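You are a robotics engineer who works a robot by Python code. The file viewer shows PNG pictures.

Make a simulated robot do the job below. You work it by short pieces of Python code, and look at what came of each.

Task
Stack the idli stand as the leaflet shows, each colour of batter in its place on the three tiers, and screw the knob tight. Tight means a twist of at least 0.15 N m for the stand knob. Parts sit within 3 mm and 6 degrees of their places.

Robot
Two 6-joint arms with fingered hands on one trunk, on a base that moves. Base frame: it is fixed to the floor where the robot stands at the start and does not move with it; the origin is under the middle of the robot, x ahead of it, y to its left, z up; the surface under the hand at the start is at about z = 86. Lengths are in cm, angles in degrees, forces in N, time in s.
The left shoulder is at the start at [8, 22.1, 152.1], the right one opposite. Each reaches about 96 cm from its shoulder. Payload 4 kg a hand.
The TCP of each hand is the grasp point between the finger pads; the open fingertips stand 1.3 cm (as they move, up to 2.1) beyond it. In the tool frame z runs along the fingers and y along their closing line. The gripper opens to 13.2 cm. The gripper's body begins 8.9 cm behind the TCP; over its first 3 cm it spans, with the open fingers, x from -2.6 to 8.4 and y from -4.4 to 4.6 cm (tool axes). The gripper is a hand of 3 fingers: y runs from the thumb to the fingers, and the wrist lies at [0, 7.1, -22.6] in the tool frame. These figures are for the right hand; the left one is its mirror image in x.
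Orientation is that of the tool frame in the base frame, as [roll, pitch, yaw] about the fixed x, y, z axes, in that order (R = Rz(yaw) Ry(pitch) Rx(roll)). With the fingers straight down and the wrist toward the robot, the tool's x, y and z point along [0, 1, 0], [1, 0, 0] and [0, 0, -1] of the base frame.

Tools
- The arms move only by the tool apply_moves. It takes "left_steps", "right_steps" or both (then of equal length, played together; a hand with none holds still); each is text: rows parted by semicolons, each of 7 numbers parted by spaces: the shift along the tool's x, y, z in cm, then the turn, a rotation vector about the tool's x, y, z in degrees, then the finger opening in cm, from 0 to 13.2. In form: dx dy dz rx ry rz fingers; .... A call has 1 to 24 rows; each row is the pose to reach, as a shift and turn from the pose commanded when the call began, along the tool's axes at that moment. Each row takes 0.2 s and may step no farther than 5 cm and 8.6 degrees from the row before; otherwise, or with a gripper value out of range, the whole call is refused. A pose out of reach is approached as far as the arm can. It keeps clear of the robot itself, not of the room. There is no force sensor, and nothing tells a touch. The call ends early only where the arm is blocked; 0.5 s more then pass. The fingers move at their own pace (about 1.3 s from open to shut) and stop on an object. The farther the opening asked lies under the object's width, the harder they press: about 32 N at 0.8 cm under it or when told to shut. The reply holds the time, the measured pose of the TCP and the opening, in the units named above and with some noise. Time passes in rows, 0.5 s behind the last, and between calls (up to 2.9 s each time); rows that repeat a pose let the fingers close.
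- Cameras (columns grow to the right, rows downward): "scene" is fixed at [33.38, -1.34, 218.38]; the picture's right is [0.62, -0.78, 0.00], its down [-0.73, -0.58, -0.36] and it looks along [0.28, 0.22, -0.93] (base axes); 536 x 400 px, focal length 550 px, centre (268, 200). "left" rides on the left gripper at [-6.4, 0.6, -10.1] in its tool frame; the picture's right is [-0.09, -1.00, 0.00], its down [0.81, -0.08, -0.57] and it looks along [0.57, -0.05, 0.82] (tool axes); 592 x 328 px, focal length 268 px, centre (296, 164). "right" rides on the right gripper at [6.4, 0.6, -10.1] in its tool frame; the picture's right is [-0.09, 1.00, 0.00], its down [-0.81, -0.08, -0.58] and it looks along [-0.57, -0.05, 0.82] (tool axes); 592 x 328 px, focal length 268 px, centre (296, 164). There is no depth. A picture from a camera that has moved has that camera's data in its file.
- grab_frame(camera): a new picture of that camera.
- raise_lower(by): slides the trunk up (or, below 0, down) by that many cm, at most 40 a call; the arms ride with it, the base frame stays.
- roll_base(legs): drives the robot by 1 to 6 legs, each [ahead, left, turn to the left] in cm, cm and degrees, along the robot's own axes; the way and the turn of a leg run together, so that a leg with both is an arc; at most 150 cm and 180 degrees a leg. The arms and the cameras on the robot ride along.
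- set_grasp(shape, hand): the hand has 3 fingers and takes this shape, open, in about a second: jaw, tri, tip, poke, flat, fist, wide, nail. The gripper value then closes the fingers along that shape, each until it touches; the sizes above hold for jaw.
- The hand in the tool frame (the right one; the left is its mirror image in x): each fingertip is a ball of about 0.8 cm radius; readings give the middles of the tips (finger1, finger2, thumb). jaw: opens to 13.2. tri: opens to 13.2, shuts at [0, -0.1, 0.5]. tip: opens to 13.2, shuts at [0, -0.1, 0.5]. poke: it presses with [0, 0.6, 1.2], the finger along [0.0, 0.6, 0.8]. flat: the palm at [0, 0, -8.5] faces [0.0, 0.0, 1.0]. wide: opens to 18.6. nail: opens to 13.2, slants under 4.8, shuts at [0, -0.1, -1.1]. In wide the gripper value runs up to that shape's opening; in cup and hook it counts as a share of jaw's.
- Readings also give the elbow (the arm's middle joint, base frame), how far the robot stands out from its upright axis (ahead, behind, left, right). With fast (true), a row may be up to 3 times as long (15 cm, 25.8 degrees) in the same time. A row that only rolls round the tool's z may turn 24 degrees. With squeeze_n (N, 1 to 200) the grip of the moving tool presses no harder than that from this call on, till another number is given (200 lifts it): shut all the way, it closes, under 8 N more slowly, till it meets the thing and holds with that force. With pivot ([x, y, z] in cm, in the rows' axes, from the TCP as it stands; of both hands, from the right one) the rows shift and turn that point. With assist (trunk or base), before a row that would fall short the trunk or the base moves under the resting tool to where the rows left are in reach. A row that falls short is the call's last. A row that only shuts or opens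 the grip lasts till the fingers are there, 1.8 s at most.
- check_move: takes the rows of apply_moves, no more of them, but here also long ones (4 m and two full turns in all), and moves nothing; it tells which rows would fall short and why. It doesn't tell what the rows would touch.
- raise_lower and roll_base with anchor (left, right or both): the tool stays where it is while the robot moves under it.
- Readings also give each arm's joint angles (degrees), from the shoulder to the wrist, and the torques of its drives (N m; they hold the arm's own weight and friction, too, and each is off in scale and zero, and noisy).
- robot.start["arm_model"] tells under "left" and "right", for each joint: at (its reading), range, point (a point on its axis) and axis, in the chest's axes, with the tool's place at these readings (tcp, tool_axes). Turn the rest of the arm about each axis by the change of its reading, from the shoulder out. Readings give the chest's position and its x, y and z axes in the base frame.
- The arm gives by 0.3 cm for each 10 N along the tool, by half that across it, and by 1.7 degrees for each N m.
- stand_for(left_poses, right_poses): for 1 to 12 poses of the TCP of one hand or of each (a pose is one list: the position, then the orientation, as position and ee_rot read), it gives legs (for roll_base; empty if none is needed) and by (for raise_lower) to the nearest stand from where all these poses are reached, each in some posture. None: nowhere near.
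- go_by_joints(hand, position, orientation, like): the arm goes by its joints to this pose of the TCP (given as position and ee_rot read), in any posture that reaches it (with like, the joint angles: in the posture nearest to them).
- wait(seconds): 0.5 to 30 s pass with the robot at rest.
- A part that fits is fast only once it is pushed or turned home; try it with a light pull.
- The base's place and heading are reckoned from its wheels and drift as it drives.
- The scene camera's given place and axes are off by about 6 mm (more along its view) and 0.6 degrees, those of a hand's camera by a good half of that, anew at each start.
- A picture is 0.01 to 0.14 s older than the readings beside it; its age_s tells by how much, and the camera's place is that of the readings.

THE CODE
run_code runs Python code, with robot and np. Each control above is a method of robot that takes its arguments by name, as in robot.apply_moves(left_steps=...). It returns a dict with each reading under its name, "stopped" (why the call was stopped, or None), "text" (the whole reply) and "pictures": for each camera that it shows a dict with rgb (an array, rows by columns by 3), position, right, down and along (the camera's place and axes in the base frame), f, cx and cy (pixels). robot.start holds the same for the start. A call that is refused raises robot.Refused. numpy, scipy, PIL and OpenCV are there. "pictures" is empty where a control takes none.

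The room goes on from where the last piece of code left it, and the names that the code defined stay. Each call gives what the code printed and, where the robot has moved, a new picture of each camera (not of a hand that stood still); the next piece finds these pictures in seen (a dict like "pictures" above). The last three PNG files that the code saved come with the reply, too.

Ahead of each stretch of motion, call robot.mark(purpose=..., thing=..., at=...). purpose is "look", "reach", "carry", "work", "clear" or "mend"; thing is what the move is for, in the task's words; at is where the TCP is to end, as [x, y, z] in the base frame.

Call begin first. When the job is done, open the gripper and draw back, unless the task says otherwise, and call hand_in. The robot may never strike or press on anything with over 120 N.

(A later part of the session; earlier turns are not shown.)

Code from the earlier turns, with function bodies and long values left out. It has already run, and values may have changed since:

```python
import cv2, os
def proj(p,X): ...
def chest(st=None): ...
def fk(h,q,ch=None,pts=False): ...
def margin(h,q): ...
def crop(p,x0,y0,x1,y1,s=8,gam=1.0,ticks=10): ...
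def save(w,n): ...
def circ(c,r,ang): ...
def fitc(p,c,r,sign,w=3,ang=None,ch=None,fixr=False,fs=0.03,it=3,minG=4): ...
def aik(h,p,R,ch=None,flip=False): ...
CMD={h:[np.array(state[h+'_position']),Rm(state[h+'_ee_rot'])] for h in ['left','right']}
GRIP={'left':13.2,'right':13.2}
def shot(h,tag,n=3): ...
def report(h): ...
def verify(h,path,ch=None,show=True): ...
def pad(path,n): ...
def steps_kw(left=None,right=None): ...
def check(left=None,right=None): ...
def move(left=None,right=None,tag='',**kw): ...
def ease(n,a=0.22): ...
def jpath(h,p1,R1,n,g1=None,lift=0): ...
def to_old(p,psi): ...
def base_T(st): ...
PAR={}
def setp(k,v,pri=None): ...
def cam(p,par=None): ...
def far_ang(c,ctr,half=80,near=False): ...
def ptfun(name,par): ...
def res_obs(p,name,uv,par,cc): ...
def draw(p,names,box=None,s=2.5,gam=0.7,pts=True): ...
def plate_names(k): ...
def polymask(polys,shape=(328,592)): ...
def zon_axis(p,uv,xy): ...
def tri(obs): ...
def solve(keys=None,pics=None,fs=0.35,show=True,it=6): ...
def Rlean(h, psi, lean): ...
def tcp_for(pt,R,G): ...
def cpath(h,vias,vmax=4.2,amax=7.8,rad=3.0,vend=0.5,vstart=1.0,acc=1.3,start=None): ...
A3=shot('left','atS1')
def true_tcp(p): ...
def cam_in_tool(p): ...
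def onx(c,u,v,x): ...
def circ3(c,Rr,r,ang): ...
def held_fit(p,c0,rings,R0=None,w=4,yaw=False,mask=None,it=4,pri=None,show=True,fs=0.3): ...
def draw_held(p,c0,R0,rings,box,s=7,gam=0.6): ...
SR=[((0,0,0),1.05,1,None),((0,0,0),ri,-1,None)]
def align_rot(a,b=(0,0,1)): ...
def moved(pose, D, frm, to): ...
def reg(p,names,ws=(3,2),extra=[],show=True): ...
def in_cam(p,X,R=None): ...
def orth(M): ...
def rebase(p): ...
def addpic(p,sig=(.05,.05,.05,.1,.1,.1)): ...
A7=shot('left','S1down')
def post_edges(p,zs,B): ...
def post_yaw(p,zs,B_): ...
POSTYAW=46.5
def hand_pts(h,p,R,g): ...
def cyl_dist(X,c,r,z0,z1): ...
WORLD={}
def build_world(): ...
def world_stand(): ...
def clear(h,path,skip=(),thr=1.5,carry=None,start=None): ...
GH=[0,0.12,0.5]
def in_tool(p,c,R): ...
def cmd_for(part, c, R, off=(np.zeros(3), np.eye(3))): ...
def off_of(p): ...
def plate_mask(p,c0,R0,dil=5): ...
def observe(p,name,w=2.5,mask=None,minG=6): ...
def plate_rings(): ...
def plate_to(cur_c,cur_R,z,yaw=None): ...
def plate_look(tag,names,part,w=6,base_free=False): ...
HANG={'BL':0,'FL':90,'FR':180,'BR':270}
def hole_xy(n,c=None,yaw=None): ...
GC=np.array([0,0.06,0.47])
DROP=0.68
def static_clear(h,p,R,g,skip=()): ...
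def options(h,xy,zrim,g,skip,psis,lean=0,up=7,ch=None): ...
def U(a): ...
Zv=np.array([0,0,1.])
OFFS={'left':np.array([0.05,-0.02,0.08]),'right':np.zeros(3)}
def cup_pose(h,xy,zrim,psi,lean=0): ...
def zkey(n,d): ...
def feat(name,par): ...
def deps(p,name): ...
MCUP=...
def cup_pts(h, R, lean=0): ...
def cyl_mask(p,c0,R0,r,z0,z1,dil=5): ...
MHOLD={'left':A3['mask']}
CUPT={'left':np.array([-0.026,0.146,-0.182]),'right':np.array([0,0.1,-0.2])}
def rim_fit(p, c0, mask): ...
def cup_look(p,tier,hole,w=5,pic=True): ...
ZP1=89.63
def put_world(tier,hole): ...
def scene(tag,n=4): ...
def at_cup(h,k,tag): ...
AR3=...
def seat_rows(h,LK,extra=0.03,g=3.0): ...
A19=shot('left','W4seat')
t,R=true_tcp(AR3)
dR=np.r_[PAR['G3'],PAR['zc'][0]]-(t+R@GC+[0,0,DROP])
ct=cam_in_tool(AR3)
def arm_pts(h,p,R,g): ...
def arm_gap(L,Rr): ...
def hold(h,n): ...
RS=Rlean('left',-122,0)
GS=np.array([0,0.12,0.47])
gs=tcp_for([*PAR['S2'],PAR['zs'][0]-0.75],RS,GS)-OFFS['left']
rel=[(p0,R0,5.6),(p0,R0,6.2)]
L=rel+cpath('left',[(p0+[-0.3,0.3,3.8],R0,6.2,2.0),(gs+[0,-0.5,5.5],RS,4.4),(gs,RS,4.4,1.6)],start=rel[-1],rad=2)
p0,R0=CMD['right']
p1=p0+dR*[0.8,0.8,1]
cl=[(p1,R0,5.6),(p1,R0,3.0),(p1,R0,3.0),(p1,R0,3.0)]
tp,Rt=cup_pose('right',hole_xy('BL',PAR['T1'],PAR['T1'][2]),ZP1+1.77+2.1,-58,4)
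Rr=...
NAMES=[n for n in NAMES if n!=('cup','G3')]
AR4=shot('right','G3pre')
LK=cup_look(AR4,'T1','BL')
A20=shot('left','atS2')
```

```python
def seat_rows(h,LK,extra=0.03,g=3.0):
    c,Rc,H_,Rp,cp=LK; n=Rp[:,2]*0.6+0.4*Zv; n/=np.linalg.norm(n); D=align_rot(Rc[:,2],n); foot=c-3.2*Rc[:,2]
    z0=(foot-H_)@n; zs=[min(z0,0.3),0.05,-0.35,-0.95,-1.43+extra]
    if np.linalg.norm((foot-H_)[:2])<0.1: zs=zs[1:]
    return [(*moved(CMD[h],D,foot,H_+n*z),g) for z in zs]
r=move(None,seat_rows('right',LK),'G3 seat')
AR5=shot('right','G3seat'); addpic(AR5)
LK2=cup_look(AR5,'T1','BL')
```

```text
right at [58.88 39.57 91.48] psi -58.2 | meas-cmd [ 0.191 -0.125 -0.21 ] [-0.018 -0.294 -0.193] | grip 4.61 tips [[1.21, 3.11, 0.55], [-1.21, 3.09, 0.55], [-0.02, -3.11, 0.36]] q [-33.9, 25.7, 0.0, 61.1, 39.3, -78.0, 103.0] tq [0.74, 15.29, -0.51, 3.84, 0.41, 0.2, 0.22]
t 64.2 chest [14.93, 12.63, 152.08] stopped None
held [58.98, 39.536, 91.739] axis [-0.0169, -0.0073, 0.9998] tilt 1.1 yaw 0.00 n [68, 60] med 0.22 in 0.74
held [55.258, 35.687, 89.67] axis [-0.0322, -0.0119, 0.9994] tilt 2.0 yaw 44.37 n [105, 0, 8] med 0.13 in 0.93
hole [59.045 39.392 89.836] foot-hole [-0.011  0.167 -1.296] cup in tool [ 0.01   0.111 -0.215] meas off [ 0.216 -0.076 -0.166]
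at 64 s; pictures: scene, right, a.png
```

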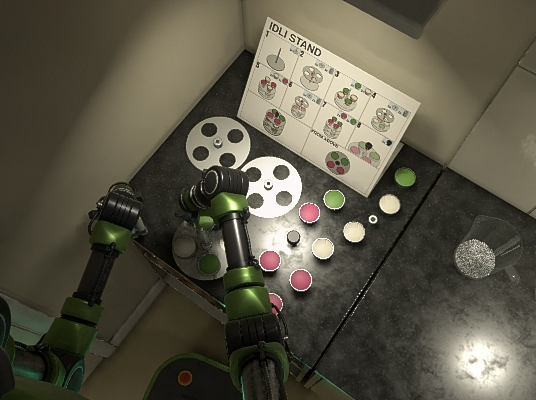

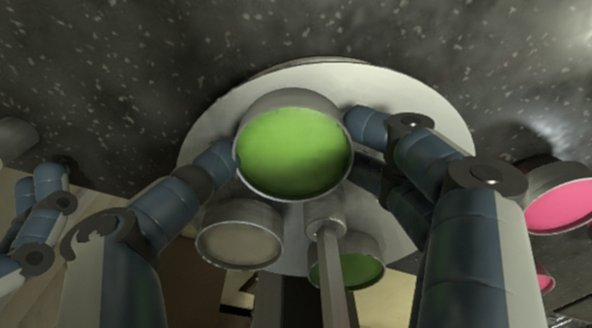

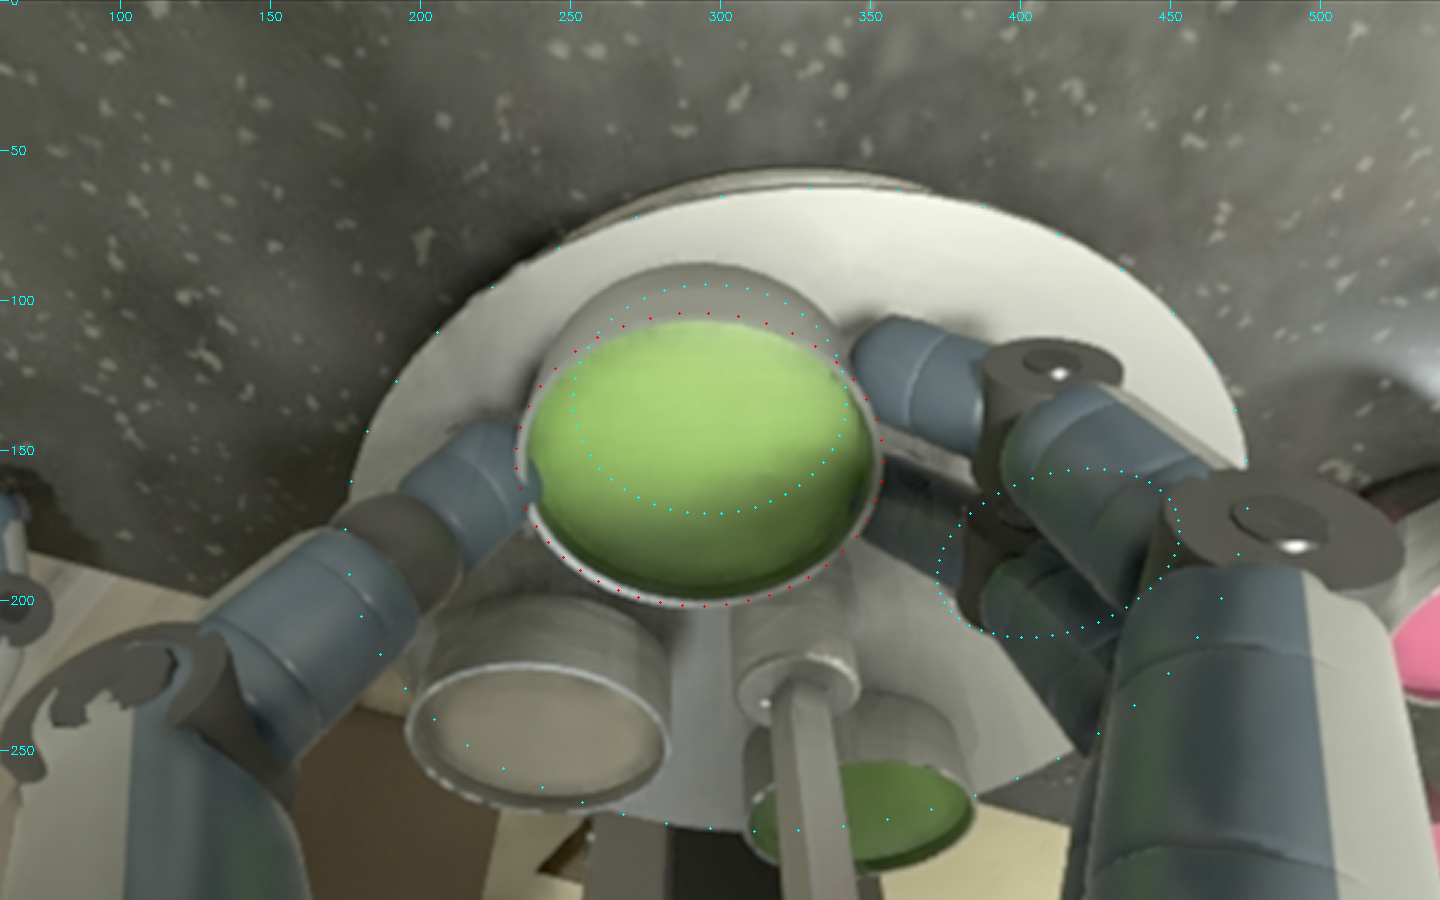

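```python
put_world('T1','BL')
options('right',PAR['W3'],PAR['zc'][0],6.6,['W3'],range(-150,-20,10),lean=4)
options('right',hole_xy('BR',PAR['T1'],46.4),ZP1+1.77,6.1,['T1'],range(-125,-90,5),lean=4,up=4)
options('right',PAR['W2'],PAR['zc'][0],6.6,['W2'],range(-150,-20,10),lean=4)
```

```text
-150:P3 1.7 m3/1 | -140:P1 1.9 m17/13 | -130:P1 1.6 m30/24 | -120:P1 1.5 m41/34 | -110:P1 1.7 m45/35 | -100:knob 1.6 m39/30 | -90:knob 1.0 m33/24 | -80:knob 0.6 m27/18 | -70:knob 0.6 m22/13 | -60:knob 0.8 m17/7 | -50:W2 0.7 m12/2 | -40:W2 0.6 m8/-3 | -30:W2 0.7 m4/-7
-125:T1BL 1.3 m-1/-2 | -120:T1BL 0.9 m6/4 | -115:T1BL 0.6 m13/10 | -110:T1BL 0.3 m19/16 | -105:T1BL 0.1 m25/22 | -100:T1BL -0.1 m31/28 | -95:T1BL -0.3 m36/33
-150:S3 2.5 m14/10 | -140:G2 2.4 m27/22 | -130:G2 1.9 m39/32 | -120:G2 1.5 m50/40 | -110:G2 1.5 m45/35 | -100:G2 1.6 m40/30 | -90:G2 2.1 m34/25 | -80:S3 2.5 m30/19 | -70:S3 1.7 m25/14 | -60:S3 1.0 m22/10 | -50:S3 0.3 m19/5 | -40:S3 -0.2 m19/2 | -30:S3 -0.3 m-99/-2
at 64 s; pictures: none, as the robot has not moved
```

```python
def leave_and_reach(h,k,psi,vias,sink=0.0,up=3.8,gopen=6.2,zrim=None,lean=4,xy=None):
    p0,R0=CMD[h]; p0=p0-[0,0,sink]
    gp,Rg=cup_pose(h,PAR[k] if xy is None else xy,PAR['zc'][0] if zrim is None else zrim,psi,lean)
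    rel=[(p0,R0,5.5),(p0,R0,gopen)]
    path=rel+cpath(h,[(p0+[0,0,up],R0,gopen,2.0)]+vias+[(gp+[0,0,6],Rg,6.6),(gp,Rg,6.6,1.6)],start=rel[-1],rad=1.9)
    m,j=verify(h,path); clear(h,path[1:],thr=1.8,start=path[1])
    return path,gp
def reach_ok(**kw):
    c=robot.check_move(**steps_kw(**kw)); ok='every row is in reach' in c['text']
    if not ok: print(c['text'])
    return ok
OFFS['right']=np.array([0.1,0.0,-0.05])
Rr,gp=leave_and_reach('right','W3',-114,[(np.array([64,38,95.6]),Rlean('right',-62,4),6.6),(np.array([69,27,95.6]),Rlean('right',-85,4),6.6)],sink=0.12)
arm_gap(None,Rr)
if reach_ok(right=Rr):
    robot.mark(purpose='reach',thing='white batter cup',at=list(map(float,gp)))
    r=move(None,Rr,'to W3')
    AR6,dR=at_cup('right','W3','atW3')
    p0,R0=CMD['right']; p1=p0+dR*[0.8,0.8,1]
    cl=[(p1,R0,5.6),(p1,R0,3.0),(p1,R0,3.0),(p1,R0,3.0)]
    OFFS['right']=np.array([0.1,-0.03,-0.2])
    tp,Rt=cup_pose('right',hole_xy('BR',PAR['T1'],PAR['T1'][2]),ZP1+1.77+2.0,-116,4)
    Rr=cl+cpath('right',[(p1+[0,0,5.5],R0,3.0),(tp+[1.0,-1.5,1.7],Rt,3.0),(tp,Rt,3.0,1.5)],start=cl[-1],rad=2.5,vmax=4.0,acc=1.0)
    verify('right',Rr); clear('right',Rr[4:],skip=['W3'],carry=(5.05,cup_pts('right',R0)),thr=2.5,start=cl[-1]); arm_gap(None,Rr)
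```

```text
right rows 18 maxstep 3.88 cm 7.4 deg min margin 31.1 at 5 jump 5 qend [ -1.   9.   0.  81.  34. -68. 125.]
  clearance {'T1BL': (0.33, 0), 'T1': (0.63, 0), 'W3': (0.65, 16), 'P1': (1.64, 16), 'table': (1.66, 16)}
  arm gap 5.7 at 3
right at [72.16 12.94 89.29] psi -114.1 | meas-cmd [ 0.118 -0.013  0.024] [ 0.05  -0.132 -0.107] | grip 6.46 tips [[1.2, 3.96, 0.47], [-1.18, 3.98, 0.5], [0.08, -4.15, 0.38]] q [-0.8, 9.2, 0.0, 80.9, 34.4, -67.8, 124.9] tq [0.93, 10.39, -0.5, 4.17, 0.33, 0.41, 0.26]
t 68.8 chest [15.02, 12.52, 152.0] stopped None
held [72.094, 12.978, 89.274] axis [-0.0038, 0.0033, 1.0] tilt 0.3 yaw 0.00 n [113, 31] med 0.19 in 0.88
cup minus wanted [-0.057  0.08  -0.226] model diff [ 0.007  0.067 -0.153]
right rows 15 maxstep 3.84 cm 0.4 deg min margin 9.8 at 14 jump 6 qend [-32.   7.   0.  91.  15. -61. 162.]
  clearance {'table': (0.28, 0), 'T1': (0.78, 10), 'T1hub': (1.48, 10), 'T1BL': (1.71, 10), 'post': (2.01, 10), 'P1': (2.08, 0), 'T1FR': (2.14, 10), 'knob': (2.2, 3), 'P2': (2.29, 5), 'stud': (2.3, 10)}
  arm gap 12.1 at 14
at 69 s; pictures: scene, right
```

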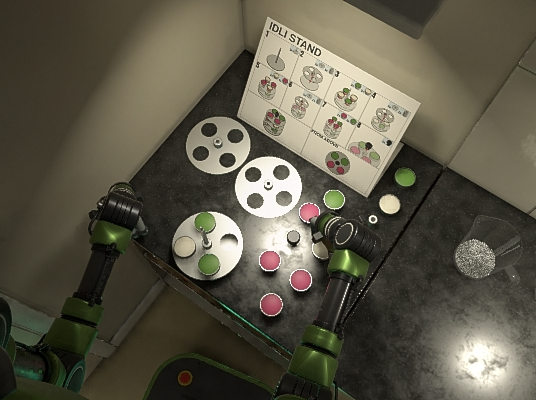

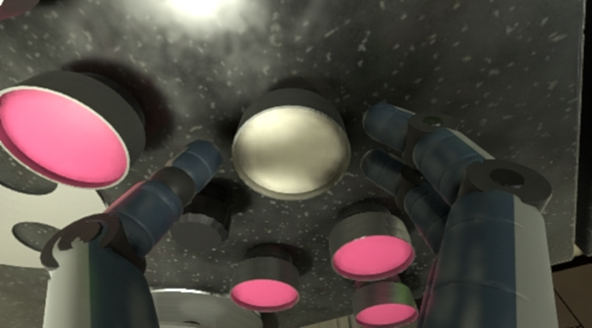

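```python
def want(h,p,k):
    t,R=true_tcp(p); return np.r_[PAR[k],PAR['zc'][0]]-(t+R@GC+[0,0,DROP])
def grab_and_carry(h,k,d,tier,hole,psi,vias,lift=5.5,lean=4,hover=2.0,last=None):
    p0,R0=CMD[h]; p1=p0+d*[0.8,0.8,1]
    cl=[(p1,R0,5.6),(p1,R0,3.0),(p1,R0,3.0),(p1,R0,3.0)]
    tp,Rt=cup_pose(h,hole_xy(hole,PAR[tier],PAR[tier][2]),PAR['z'+tier][0]+1.77+hover,psi,lean)
    path=cl+cpath(h,[(p1+[0,0,lift],R0,3.0)]+vias+([(tp+last,Rt,3.0)] if last is not None else [])+[(tp,Rt,3.0,1.5)],start=cl[-1],rad=2.5,vmax=4.0,acc=1.0)
    verify(h,path); clear(h,path[4:],skip=[k],carry=(5.05,cup_pts(h,R0)),thr=2.0,start=cl[-1])
    return path,tp
def gone(k):
    global NAMES
    WORLD.pop(k,None); NAMES=[n for n in NAMES if n[1:2]!=(k,)]
d=dR.copy(); d[2]=want('right',AR6,'W3')[2]; print(d)
Rr,tp=grab_and_carry('right','W3',d,'T1','BR',-116,[],last=np.array([1.0,-1.5,1.7]))
if reach_ok(right=Rr):
    robot.mark(purpose='carry',thing='white batter cup',at=list(map(float,tp-[0,0,2.0])))
    r=move(None,Rr,'W3 to BR',squeeze_n=8); gone('W3')
    AR7=shot('right','W3pre'); addpic(AR7)
    LK=cup_look(AR7,'T1','BR')
```

```text
[-0.057  0.08  -0.073]
right rows 15 maxstep 3.84 cm 0.4 deg min margin 9.8 at 14 jump 5 qend [-32.   7.   0.  91.  15. -60. 162.]
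  clearance {'table': (0.43, 0), 'T1': (0.72, 10), 'T1hub': (1.46, 10), 'T1BL': (1.67, 10)}
right at [59.2  31.97 93.15] psi -115.9 | meas-cmd [ 0.216 -0.054 -0.174] [-0.085 -0.403  0.093] | grip 4.63 tips [[1.23, 3.19, 0.5], [-1.27, 3.24, 0.48], [0.05, -3.15, 0.41]] q [-32.1, 6.9, 0.0, 90.2, 15.4, -59.7, 161.5] tq [1.2, 9.73, -0.59, 4.6, 0.19, 0.67, 0.23]
t 72.8 chest [15.03, 12.63, 152.14] stopped None
held [58.803, 31.944, 93.109] axis [0.0216, 0.0131, 0.9997] tilt 1.4 yaw -0.04 n [66, 25] med 0.21 in 0.75
held [55.28, 35.592, 89.801] axis [-0.0109, 0.0202, 0.9997] tilt 1.3 yaw 46.16 n [98, 37] med 0.14 in 0.98
hole [59.102 31.922 89.917] foot-hole [-0.368 -0.02  -0.007] cup in tool [-0.291  0.158  0.179] meas off [ 0.159 -0.07  -0.056]
at 73 s; pictures: scene, right, a.png
```

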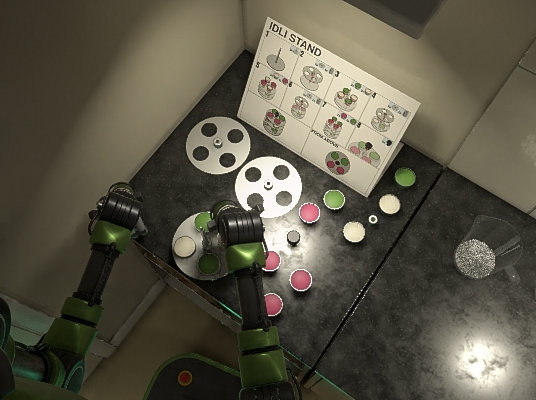

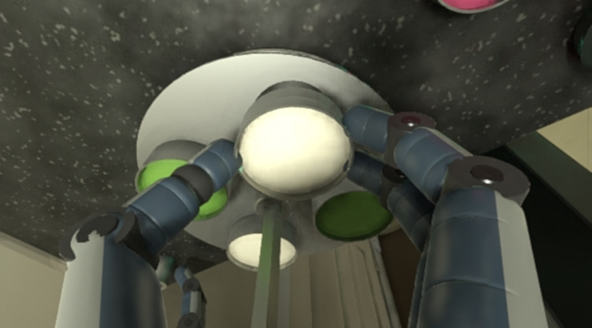

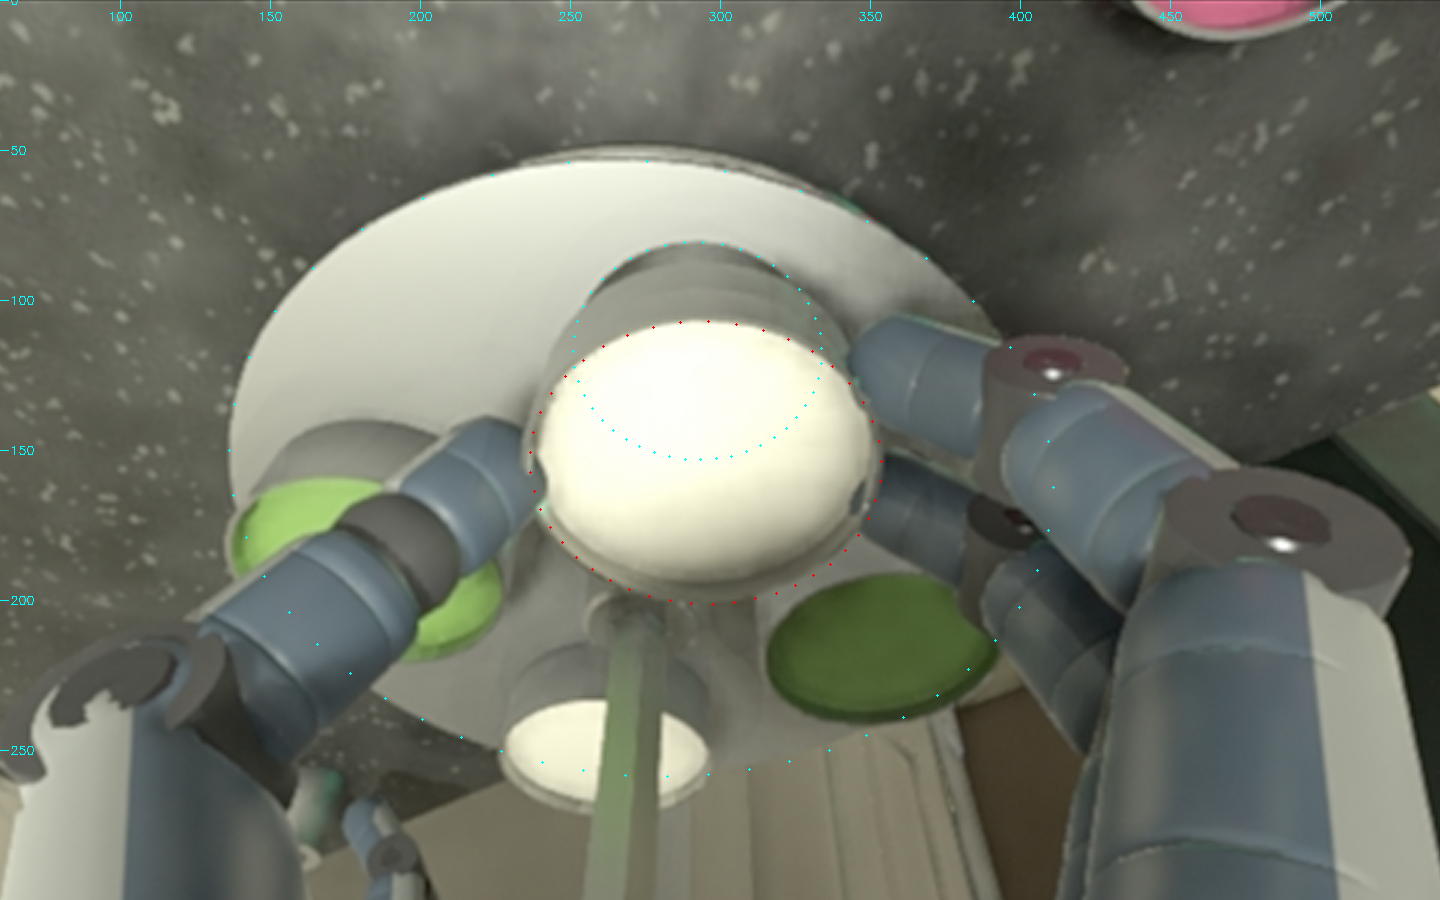

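```python
t,R=true_tcp(AR4); c,Rc=rim_fit(AR4,t+R@CUPT['right'],MHOLD['right']); CUPT['right']=R.T@(c-t); CUPAX={'right':R.T@Rc[:,2]}; print(CUPT,CUPAX)
def nominal(p,LK,dy=0.0):
    h=p['hand']; t,R=true_tcp(p); c=t+R@(CUPT[h]+[0,dy,0]); Rc=align_rot(Zv,R@CUPAX[h]); print('nominal foot-hole',c-3.2*Rc[:,2]-LK[2])
    return (c,Rc)+tuple(LK[2:])
LK=nominal(AR7,LK,0.03)
r=move(None,seat_rows('right',LK,extra=-0.03),'W3 seat')
AR8=shot('right','W3seat'); addpic(AR8)
LK2=cup_look(AR8,'T1','BR'); LK2=nominal(AR8,LK2,0.03)
```

```text
held [58.798, 39.365, 93.151] axis [-0.0002, 0.0026, 1.0] tilt 0.1 yaw 0.00 n [61, 57] med 0.20 in 0.80
{'left': array([-0.026,  0.146, -0.182]), 'right': array([ 0.007,  0.114, -0.223])} {'right': array([-0.065,  0.001, -0.998])}
nominal foot-hole [ 0.006 -0.103  0.374]
right at [59.12 32.19 91.3 ] psi -116.0 | meas-cmd [ 0.143  0.04  -0.187] [ 0.242 -0.43   0.018] | grip 4.63 tips [[1.23, 3.19, 0.5], [-1.27, 3.24, 0.48], [0.05, -3.15, 0.41]] q [-32.5, 7.2, 0.0, 86.9, 15.1, -56.8, 161.0] tq [1.48, 9.97, -0.66, 4.57, 0.18, 0.5, 0.23]
t 74.3 chest [15.04, 12.62, 152.14] stopped None
held [59.184, 31.847, 91.493] axis [0.0727, -0.0341, 0.9968] tilt 4.6 yaw 0.02 n [44, 19] med 0.27 in 0.80
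held [55.266, 35.633, 89.625] axis [-0.0073, 0.0042, 1.0] tilt 0.5 yaw 47.01 n [101, 0] med 0.14 in 0.98
hole [59.142 32.018 89.668] foot-hole [-0.191 -0.062 -1.365] cup in tool [ 0.208  0.195 -0.123] meas off [ 0.099 -0.035 -0.106]
nominal foot-hole [-0.089 -0.062 -1.264]
at 74 s; pictures: scene, right, a.png
```

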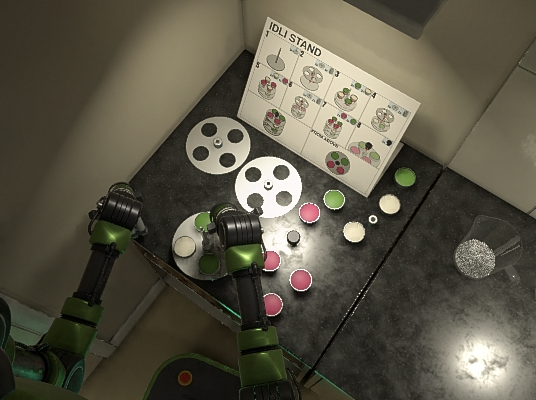

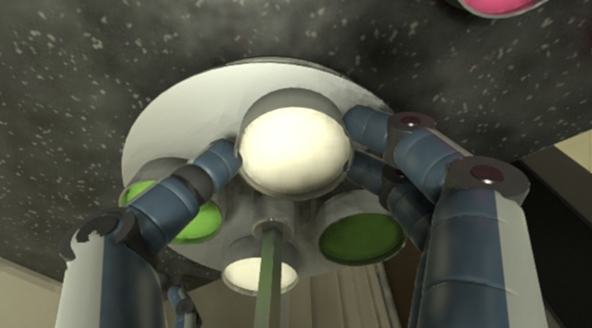

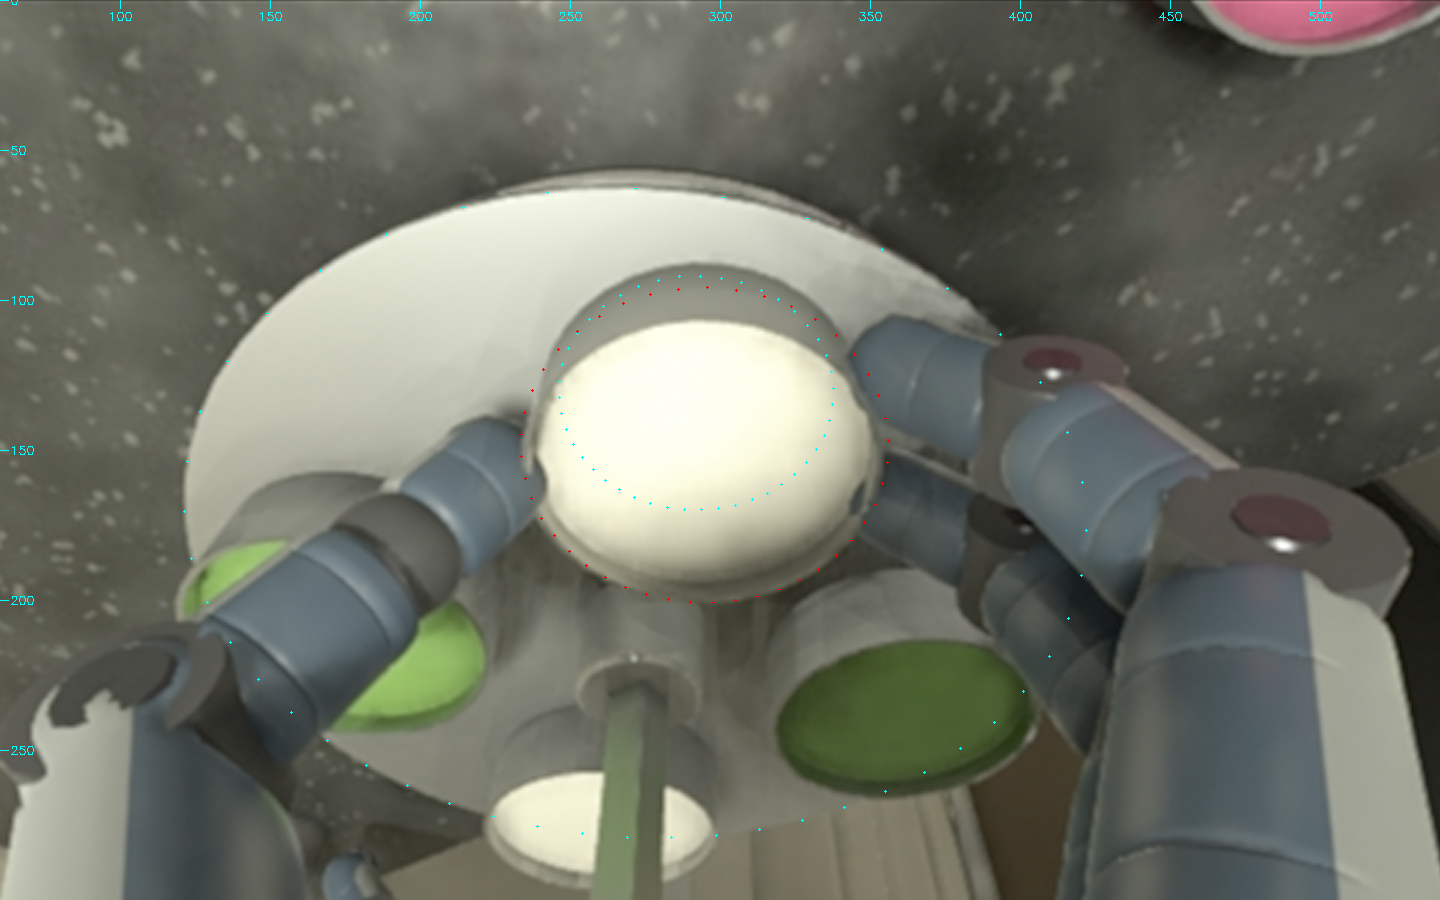

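```python
put_world('T1','BR')
OFFS['right']=np.array([0.1,0.0,-0.05])
options('right',PAR['W2'],PAR['zc'][0],6.6,['W2'],range(-120,-50,10),lean=4)
Rr,gp=leave_and_reach('right','W2',-85,[(np.array([64,27,95.5]),Rlean('right',-110,4),6.6)],sink=0.1,gopen=6.1)
cS,RS_=held_fit(A20,[*PAR['S2'],PAR['zs'][0]],SR,w=3); t,R=true_tcp(A20); dS=cS-[0,0,0.75]-(t+R@GS); print('spacer minus wanted',dS)
p0,R0=CMD['left']; p1=p0+dS*[0.8,0.8,1]
cl=[(p1,R0,3.2),(p1,R0,2.3),(p1,R0,0.8),(p1,R0,0.8),(p1,R0,0.8)]
RS2=Rlean('left',-128,0); OFFS['left']=np.array([0.08,0.0,0.05])
over=tcp_for([*PAR['base'],103.9+1.97],RS2,GS)-OFFS['left']
L=cl+cpath('left',[(p1+[0.5,-1.5,8],R0,0.8),(np.r_[p1[:2]*0.65+over[:2]*0.35,over[2]+0.8],RS2,0.8),(over+[-0.4,1.2,0.6],RS2,0.8),(over,RS2,0.8,1.2)],start=cl[-1],rad=4)
SP=np.array([(0,0.12,0.47+z,1.05) for z in(-0.2,0.92)])
verify('left',L); clear('left',L[5:],skip=['S2'],carry=(1.6,SP),thr=2.5,start=cl[-1]); arm_gap(L,Rr); print(len(L),len(Rr),reach_ok(left=L,right=Rr))
```

```text
-120:G2 1.5 m50/40 | -110:G2 1.5 m45/35 | -100:G2 1.6 m40/30 | -90:G2 2.1 m34/25 | -80:S3 2.5 m30/19 | -70:S3 1.7 m25/14 | -60:S3 1.0 m22/10
right rows 17 maxstep 4.08 cm 4.3 deg min margin 9.3 at 3 jump 9 qend [  6.  29.   0.  52.  40. -83.  90.]
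  clearance {'T1BR': (0.38, 0), 'T1': (0.46, 0), 'T1BL': (0.5, 0), 'W2': (0.67, 15), 'table': (1.66, 15), 'stud': (1.79, 0)}
held [49.367, 54.404, 88.931] axis [-0.0095, 0.0006, 1.0] tilt 0.5 yaw 0.00 n [90, 90] med 0.14 in 0.99
spacer minus wanted [-0.142 -0.05   0.006]
left rows 16 maxstep 4.02 cm 2.1 deg min margin 17.1 at 14 jump 6 qend [ -25.   -1.    0.  122.  -35.  -98. -131.]
  clearance {'table': (0.5, 0), 'stud': (0.6, 10)}
  arm gap 11.9 at 2
16 17 True
at 74 s; pictures: scene
```

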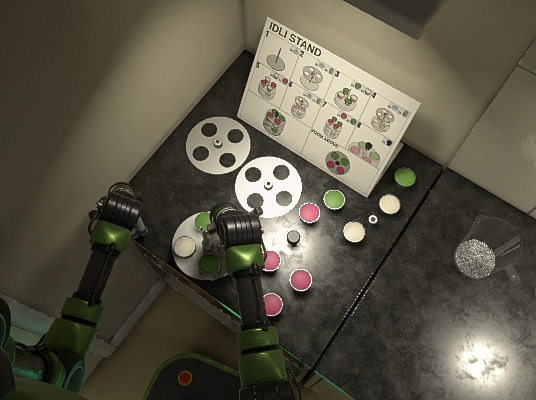

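```python
robot.mark(purpose='carry',thing='second spacer',at=[float(over[0]),float(over[1]),95.0])
r=move(L,Rr,'S2 over post',squeeze_n=10); gone('S2')
A21=shot('left','S2over'); addpic(A21); A21['mask']=A7['mask']
AR9=shot('right','atW2'); addpic(AR9)
for ho in HANG: setp('T1'+ho,hole_xy(ho,PAR['T1'],PAR['T1'][2]),0.15); setp('zT1'+ho,ZP1+1.77,0.15); NAMES.append(('cup','T1'+ho))
save(draw(A21,NAMES),'a.png')
```

```text
left at [ 55.35  35.81 106.39] psi -127.7 | meas-cmd [0.16  0.113 0.1  ] [-0.044 -0.219  0.3  ] | grip 1.34 tips [[-1.26, 1.42, 0.49], [1.17, 1.41, 0.49], [0.03, -1.37, 0.41]] q [-25.2, -0.8, 0.0, 121.8, -34.9, -97.4, -130.1] tq [-0.29, 9.04, 0.17, 9.63, -0.59, 0.15, -0.02]
right at [80.49  9.23 89.39] psi -84.9 | meas-cmd [ 0.299 -0.137  0.124] [ 0.152 -0.589  0.094] | grip 6.53 tips [[1.2, 3.94, 0.55], [-1.19, 4.12, 0.49], [-0.03, -4.18, 0.39]] q [6.1, 28.9, 0.0, 52.1, 40.6, -82.9, 89.6] tq [0.75, 15.59, -0.62, 3.41, 0.34, 0.0, 0.31]
t 79.5 chest [15.22, 12.56, 152.13] stopped None
at 80 s; pictures: scene, right, left, a.png
```

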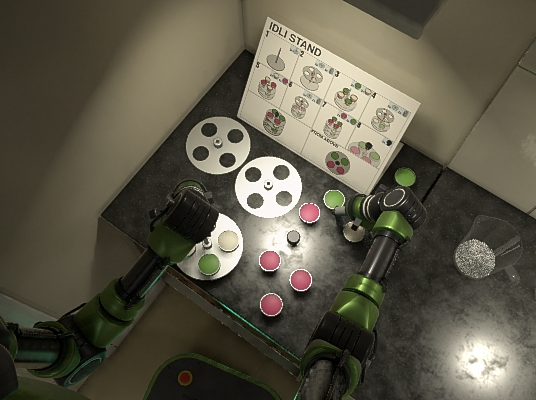

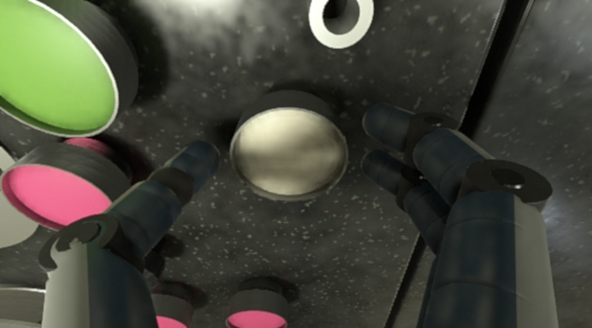

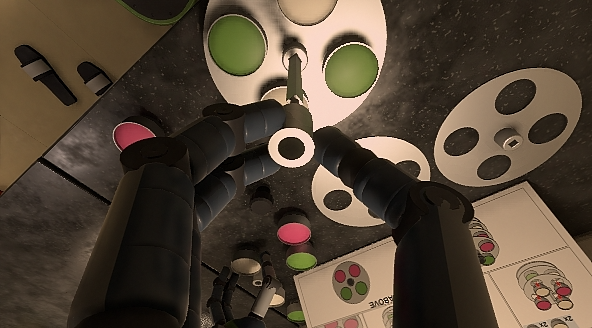

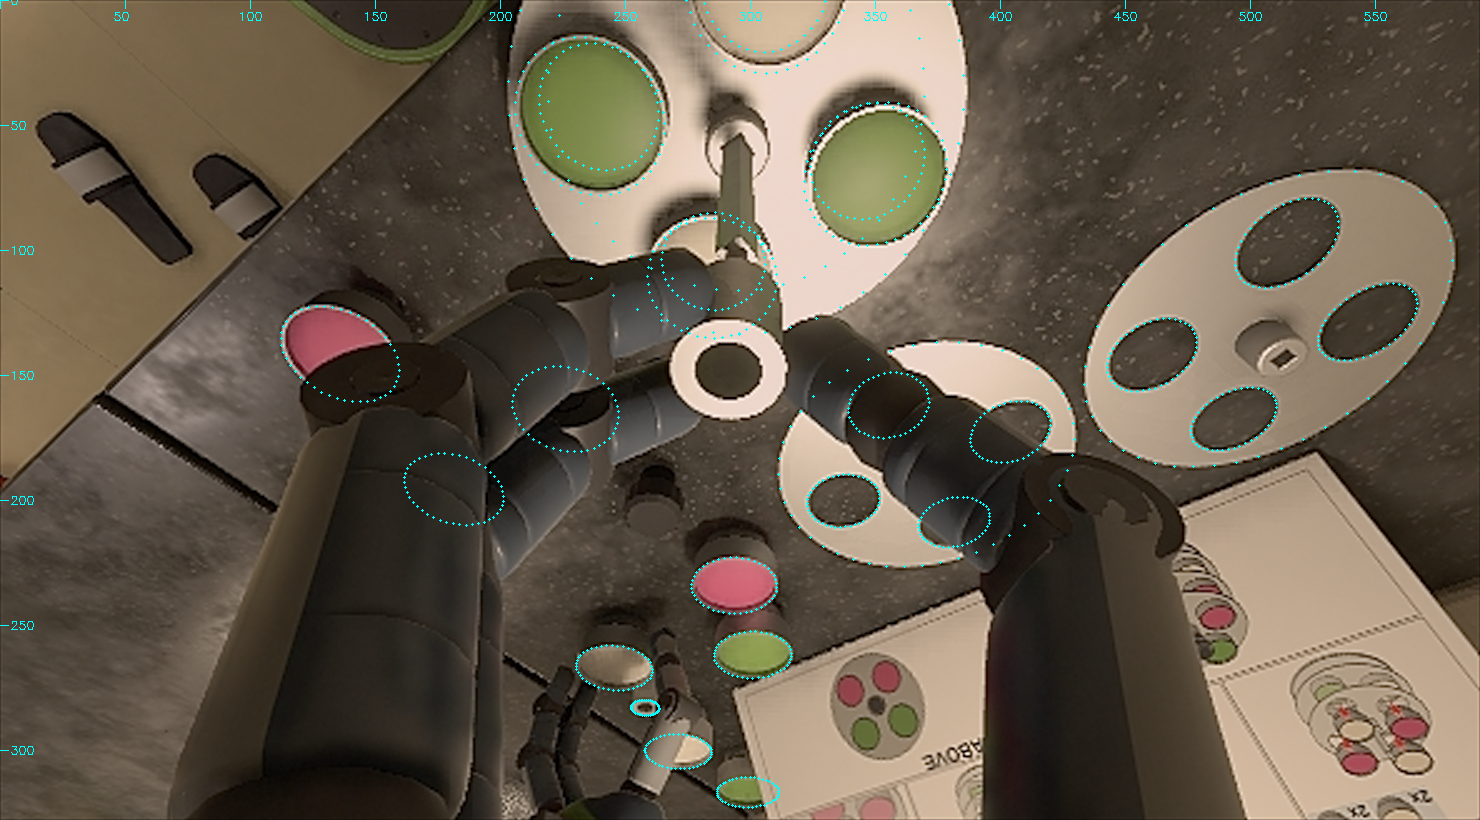

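```python
ST2=plate_names('PL2')+plate_names('PL3')+[('cup',k) for k in ['P4','P1']]
for w in (3,2):
    for n in ST2: observe(A21,n,w)
    solve(['d_leftS2over','he_left','PL2','PL3'],None,show=['d_leftS2over','he_left','PL2','PL3'] if w==2 else False)
t,R=true_tcp(A21)
cs,Rs=held_fit(A21,t+R@[0,0.12,-0.28],SR,w=4)
m=A21['mask'].copy()
for ho in HANG: m|=cyl_mask(A21,np.r_[PAR['T1'+ho],ZP1],np.eye(3),2.7,0,1.8)
cp,Rp=held_fit(A21,np.r_[PAR['T1'][:2],ZP1],plate_rings()[:1],w=4,mask=m)
print('flat fit',fitc(cam(A21),[*PAR['T1'][:2],ZP1],8.7,1,3)[:4])
post_yaw(A21,np.arange(95,100.5,0.05),PAR['base'])
print('spacer foot',cs-2.72*Rs[:,2],'base',PAR['base'],off_of(A21)[0])
w_=crop(A21,265,35,325,135,12,0.9,5)
for z in (ZP1+1.9,101.3):
    for a in np.radians(POSTYAW+np.arange(4)*90):
        u,v=(proj(cam(A21),[PAR['base'][0]+0.554*np.cos(a),PAR['base'][1]+0.554*np.sin(a),z])-(265,35))*12; cv2.circle(w_,(int(u),int(v)),3,(255,0,0),-1)
for u,v in (proj(cam(A21),circ([*PAR['base'],ZP1+1.9],1.1,np.radians(np.arange(0,360,10))))-(265,35))*12: cv2.circle(w_,(int(u),int(v)),2,(0,255,255),-1)
save(w_,'a.png')
```

```text
d_leftS2over [0.032, -0.034, -0.022, -0.056, -0.008, -0.024] +- [0.02, 0.02, 0.02, 0.04, 0.04, 0.02]
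he_left [-0.076, 0.214, -0.448, -0.334, -0.067, 0.161] +- [0.0, 0.0, 0.0, 0.0, 0.0, 0.0]
PL2 [79.071, 52.66, -22.118] +- [0.0, 0.0, 0.03]
PL3 [77.784, 34.375, -2.16] +- [0.0, 0.0, 0.04]
  pic left S2over 726 med 0.10 in 1.00
held [55.086, 35.521, 106.623] axis [-0.0272, -0.0177, 0.9995] tilt 1.9 yaw -0.01 n [90, 90] med 0.12 in 0.99
held [55.214, 35.621, 89.706] axis [-0.0032, 0.0007, 1.0] tilt 0.2 yaw -0.00 n [79] med 0.14 in 1.00
flat fit (array([55.236, 35.618, 89.63 ]), np.float64(8.718759384858984), np.float64(0.014211734120676667), np.int64(42))
S2over az -33.2 D 6.56 [(-0.8, 0.27), (-0.665, 0.28), (-0.52, -4.04), (-0.03, 0.31), (0.095, 0.88), (0.53, 6.05), (0.73, 0.9), (0.785, 1.07)]
spacer foot [ 55.16   35.57  103.904] base [55.196 35.603] [ 0.107  0.037 -0.014]
at 80 s; pictures: a.png
```

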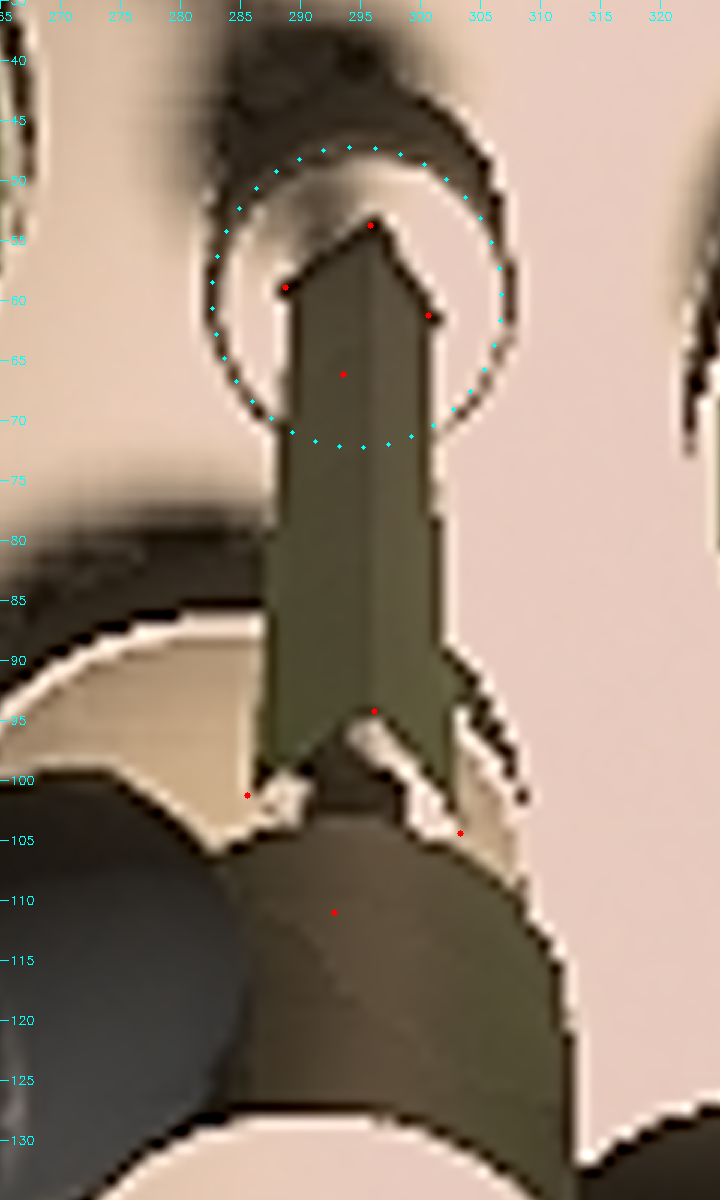

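```python
POSTYAW=46.8; B=np.array([55.2,35.61])
def sp_rows(h,cs,Rs,zs,xy,g=0.8):
    D=align_rot(Rs[:,2]); foot=cs-2.72*Rs[:,2]
    return [(*moved(CMD[h],D,foot,[*xy,z]),g) for z in zs]
r=move(sp_rows('left',cs,Rs,[103.4,102.7,102.0,101.5,101.1,100.7],B-[0.02,0]),None,'S2 on square',squeeze_n=3)
A22=shot('left','S2sq'); addpic(A22); A22['mask']=A7['mask']; reg(A22,ST2)
t,R=true_tcp(A22); cs2,Rs2=held_fit(A22,t+R@[0,0.12,-0.28],SR,w=4)
print('foot',cs2-2.72*Rs2[:,2],'in tool',in_tool(A22,cs2,Rs2)[0],in_tool(A21,cs,Rs)[0],off_of(A22)[0])
```

```text
left at [ 55.47  35.81 103.06] psi -127.9 | meas-cmd [ 0.195  0.03  -0.021] [-0.08  -0.199  0.109] | grip 1.24 tips [[-1.26, 1.42, 0.49], [1.21, 1.45, 0.55], [0.02, -1.47, 0.47]] q [-24.3, -1.6, 0.0, 117.4, -33.2, -94.0, -128.2] tq [0.41, 8.65, -0.16, 9.38, -0.38, 0.3, 0.0]
t 81.2 chest [15.21, 12.56, 152.13] stopped None
d_leftS2sq [-0.048, -0.019, -0.017, -0.001, 0.004, -0.033] +- [0.01, 0.02, 0.01, 0.05, 0.04, 0.02]
  pic left S2sq 565 med 0.11 in 1.00
held [55.253, 35.573, 103.361] axis [0.0298, 0.0152, 0.9994] tilt 1.9 yaw -0.02 n [90, 90] med 0.17 in 1.00
foot [ 55.172  35.532 100.642] in tool [ 0.001  0.265 -0.255] [-0.035  0.297 -0.348] [ 0.134 -0.002  0.017]
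at 81 s; pictures: scene, left
```

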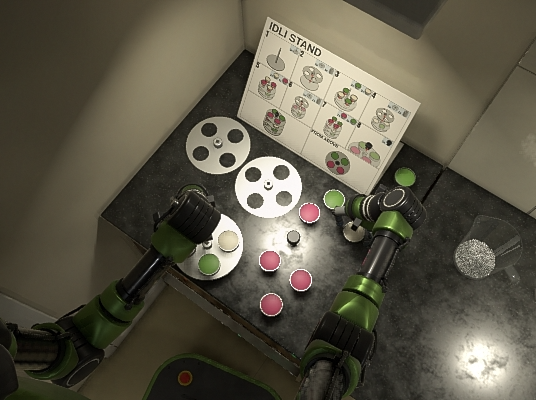

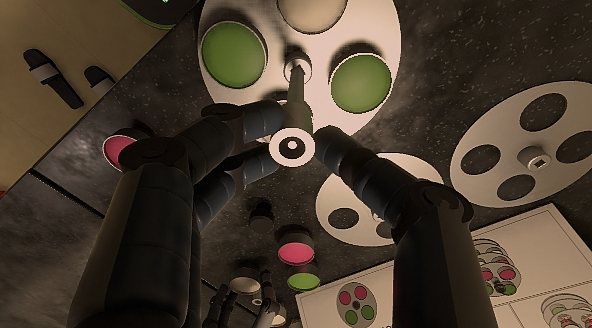

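```python
def mrow(h,pt,G,psis,lean=0,ch=None):
    s=[]
    for psi in psis:
        R=Rlean(h,psi,lean); q=aik(h,tcp_for(pt,R,G)+[-0.37,-0.1,0.3],R,ch); s.append('%d:%s'%(psi,'--' if q is None else '%.0f'%margin(h,q)))
    print(' '.join(s))
c0_,C0_=chest()
for dz in (0,-4):
    ch=(c0_+[0,0,dz],C0_)
    for lean in (0,8):
        print('dz',dz,'lean',lean)
        for nm,pt in [('PL3',[*PAR['PL3'][:2],87.5]),('PL2',[*PAR['PL2'][:2],87.5]),('hi',[*B,106.5])]:
            print(nm,end=' '); mrow('left',pt,GH,range(-175,-95,5),lean,ch)
    print('W1',end=' '); mrow('right',[*PAR['W1'],88.8],GC,range(-165,-85,5),4,ch)
for dz in (-12,-15,-18,-21):
    ch=(c0_+[0,0,dz],C0_); print('G1',dz,end=' '); mrow('right',[*PAR['G1'],88.8],GC,range(-165,-85,5),4,ch)
```

```text
dz 0 lean 0
PL3 -175:3 -170:12 -165:20 -160:28 -155:35 -150:42 -145:43 -140:41 -135:39 -130:36 -125:33 -120:29 -115:23 -110:-- -105:-- -100:--
PL2 -175:12 -170:2 -165:-8 -160:2 -155:12 -150:21 -145:28 -140:26 -135:23 -130:18 -125:-- -120:-- -115:-- -110:-- -105:-- -100:--
hi -175:-2 -170:3 -165:8 -160:13 -155:17 -150:21 -145:22 -140:22 -135:20 -130:17 -125:15 -120:12 -115:9 -110:6 -105:4 -100:1
dz 0 lean 8
PL3 -175:-4 -170:4 -165:13 -160:22 -155:30 -150:38 -145:46 -140:50 -135:49 -130:48 -125:46 -120:44 -115:42 -110:40 -105:37 -100:33
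PL2 -175:23 -170:13 -165:3 -160:-7 -155:2 -150:12 -145:22 -140:31 -135:35 -130:35 -125:33 -120:32 -115:30 -110:27 -105:23 -100:16
hi -175:-3 -170:2 -165:7 -160:13 -155:18 -150:19 -145:19 -140:19 -135:19 -130:20 -125:20 -120:18 -115:15 -110:12 -105:9 -100:6
W1 -165:2 -160:11 -155:20 -150:29 -145:28 -140:24 -135:17 -130:-- -125:-- -120:-- -115:-- -110:-- -105:-- -100:-- -95:-- -90:--
dz -4 lean 0
PL3 -175:2 -170:9 -165:17 -160:24 -155:30 -150:37 -145:43 -140:49 -135:51 -130:49 -125:47 -120:44 -115:42 -110:39 -105:35 -100:31
PL2 -175:9 -170:0 -165:-8 -160:0 -155:8 -150:16 -145:24 -140:31 -135:38 -130:40 -125:38 -120:35 -115:32 -110:28 -105:22 -100:--
hi -175:-3 -170:2 -165:6 -160:11 -155:15 -150:17 -145:17 -140:16 -135:13 -130:11 -125:9 -120:6 -115:4 -110:1 -105:-1 -100:-4
dz -4 lean 8
PL3 -175:-3 -170:4 -165:12 -160:20 -155:27 -150:34 -145:41 -140:48 -135:54 -130:55 -125:52 -120:49 -115:47 -110:44 -105:41 -100:38
PL2 -175:14 -170:7 -165:-1 -160:-6 -155:2 -150:10 -145:19 -140:27 -135:34 -130:42 -125:47 -120:46 -115:45 -110:44 -105:42 -100:39
hi -175:-2 -170:2 -165:7 -160:12 -155:14 -150:14 -145:15 -140:15 -135:15 -130:16 -125:14 -120:12 -115:9 -110:7 -105:4 -100:1
W1 -165:-0 -160:8 -155:15 -150:22 -145:29 -140:36 -135:39 -130:36 -125:33 -120:28 -115:22 -110:-- -105:-- -100:-- -95:-- -90:--
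G1 -12 -165:-- -160:-- -155:-- -150:-- -145:-- -140:-- -135:-- -130:-- -125:-- -120:-- -115:-- -110:-- -105:-- -100:-- -95:-- -90:--
G1 -15 -165:0 -160:8 -155:15 -150:20 -145:-- -140:-- -135:-- -130:-- -125:-- -120:-- -115:-- -110:-- -105:-- -100:-- -95:-- -90:--
G1 -18 -165:-1 -160:6 -155:13 -150:19 -145:26 -140:24 -135:15 -130:-- -125:-- -120:-- -115:-- -110:-- -105:-- -100:-- -95:-- -90:--
G1 -21 -165:-2 -160:4 -155:11 -150:17 -145:23 -140:30 -135:29 -130:23 -125:-- -120:-- -115:-- -110:-- -105:-- -100:-- -95:-- -90:--
at 81 s; pictures: none, as the robot has not moved
```

```python
p0,R0=CMD['left']; foot=cs2-2.72*Rs2[:,2]
pd=p0+[0,0.03,92.65-foot[2]]
L1=cpath('left',[(pd,R0,0.8,1.8)],vstart=0.5,vend=0.4,acc=0.8)
clear('left',L1[-2:],carry=(1.5,),thr=1.5,start=L1[-3])
RP=Rlean('left',-112,5); OFFS['left']=np.array([0.12,0.0,-0.03])
gp=tcp_for([*PAR['PL3'][:2],PAR['zp'][0]+1.15],RP,GH)-OFFS['left']
rel=[(pd,R0,2.4),(pd,R0,3.6),(pd+[0,0,0.5],R0,4.2)]
L2=rel+cpath('left',[(pd+[0,0,3],R0,4.4),(pd+U(-38)*6+[0,0,3],R0,4.5),(gp+[-1.5,-0.3,6],RP,4.5),(gp,RP,4.5,1.6)],start=rel[-1],rad=1.5)
verify('left',L1+L2); clear('left',L2[2:],thr=2,start=L2[2]); arm_gap(L2,None); print(len(L1),len(L2))
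robot.mark(purpose='carry',thing='second spacer',at=list(map(float,pd)))
r=move(L1,None,'S2 down')
A23=shot('left','S2down'); addpic(A23); A23['mask']=A7['mask']
t,R=true_tcp(A23); cs3,Rs3=held_fit(A23,t+R@[0,0.26,-0.26],SR,w=4); print('foot',cs3-2.72*Rs3[:,2])
```

```text
clearance {'post': (0.41, 0), 'stud': (0.5, 1)}
left rows 21 maxstep 4.10 cm 4.2 deg min margin 21.7 at 0 jump 10 qend [-23.  36.   0.  38. -42. -64. -87.]
  clearance {'PL3': (0.19, 12), 'table': (0.39, 12), 'stud': (1.0, 0), 'PL3hub': (1.07, 11), 'post': (1.45, 2)}
  arm gap 11.7 at 14
6 15
left at [55.48 35.82 95.09] psi -127.9 | meas-cmd [0.205 0.01  0.001] [-0.019 -0.12   0.109] | grip 1.22 tips [[-1.18, 1.5, 0.51], [1.21, 1.45, 0.55], [0.02, -1.47, 0.47]] q [-24.1, -4.2, 0.0, 106.2, -33.4, -82.5, -120.8] tq [-0.31, 8.79, -0.06, 9.89, -0.54, 0.41, 0.11]
t 82.8 chest [15.2, 12.57, 152.13] stopped None
held [55.167, 35.648, 95.327] axis [0.007, 0.0156, 0.9999] tilt 1.0 yaw -0.00 n [72, 60] med 0.15 in 0.97
foot [55.148 35.605 92.607]
at 83 s; pictures: scene, left
```

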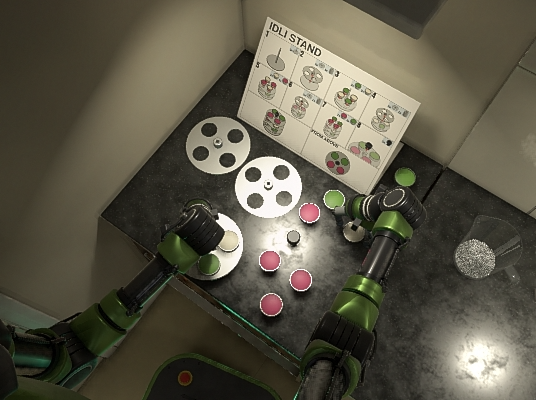

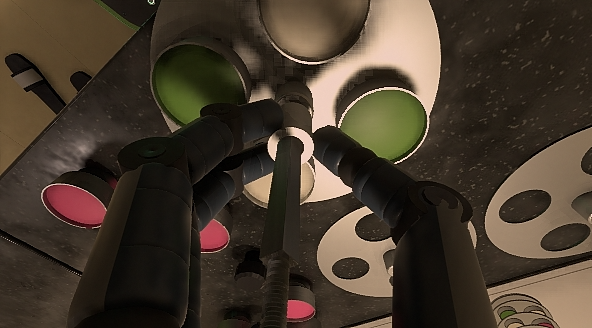

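```python
if reach_ok(left=L2):
    robot.mark(purpose='reach',thing='second plate',at=list(map(float,gp)))
    r=move(L2,None,'to PL3',squeeze_n=18)
    A24=shot('left','atPL3'); addpic(A24); A24['mask']=A3['mask']
    reg(A24,plate_names('PL3'),ws=(5,3,2))
    t,R=true_tcp(A24); dP=np.r_[PAR['PL3'][:2],PAR['zp'][0]+1.15]-(t+R@GH); print('hub minus wanted',dP,off_of(A24)[0])
    S5=scene('s5'); save(draw(S5,[('plate','T1')]+[('cup','T1'+h) for h in HANG],(160,200,260,295),10,0.9),'a.png')
    save(crop(A23,240,220,320,328,10,0.6),'b.png')
    print([zon_axis(A23,(277,v),B)[0] for v in (258,280,300,320)])
```

```text
left at [77.83 34.78 88.07] psi -111.6 | meas-cmd [0.162 0.278 0.049] [0.074 0.186 0.4  ] | grip 4.24 tips [[-1.16, 2.99, 0.58], [1.18, 2.95, 0.63], [-0.01, -3.18, 0.35]] q [-22.7, 36.5, 0.0, 36.8, -42.4, -64.2, -86.7] tq [0.6, 20.33, 0.31, 9.1, -0.41, -0.07, 0.01]
t 88.0 chest [15.28, 12.47, 152.06] stopped None
d_leftatPL3 [0.014, -0.094, 0.015, -0.024, -0.049, -0.073] +- [0.0, 0.0, 0.0, 0.05, 0.04, 0.04]
  pic left atPL3 339 med 0.13 in 1.00
hub minus wanted [-0.096 -0.15  -0.091] [0.216 0.15  0.061]
[np.float64(101.11519731312177), np.float64(101.76753051039098), np.float64(102.28454260147643), np.float64(102.74193853747798)]
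at 88 s; pictures: scene, left, a.png, b.png
```

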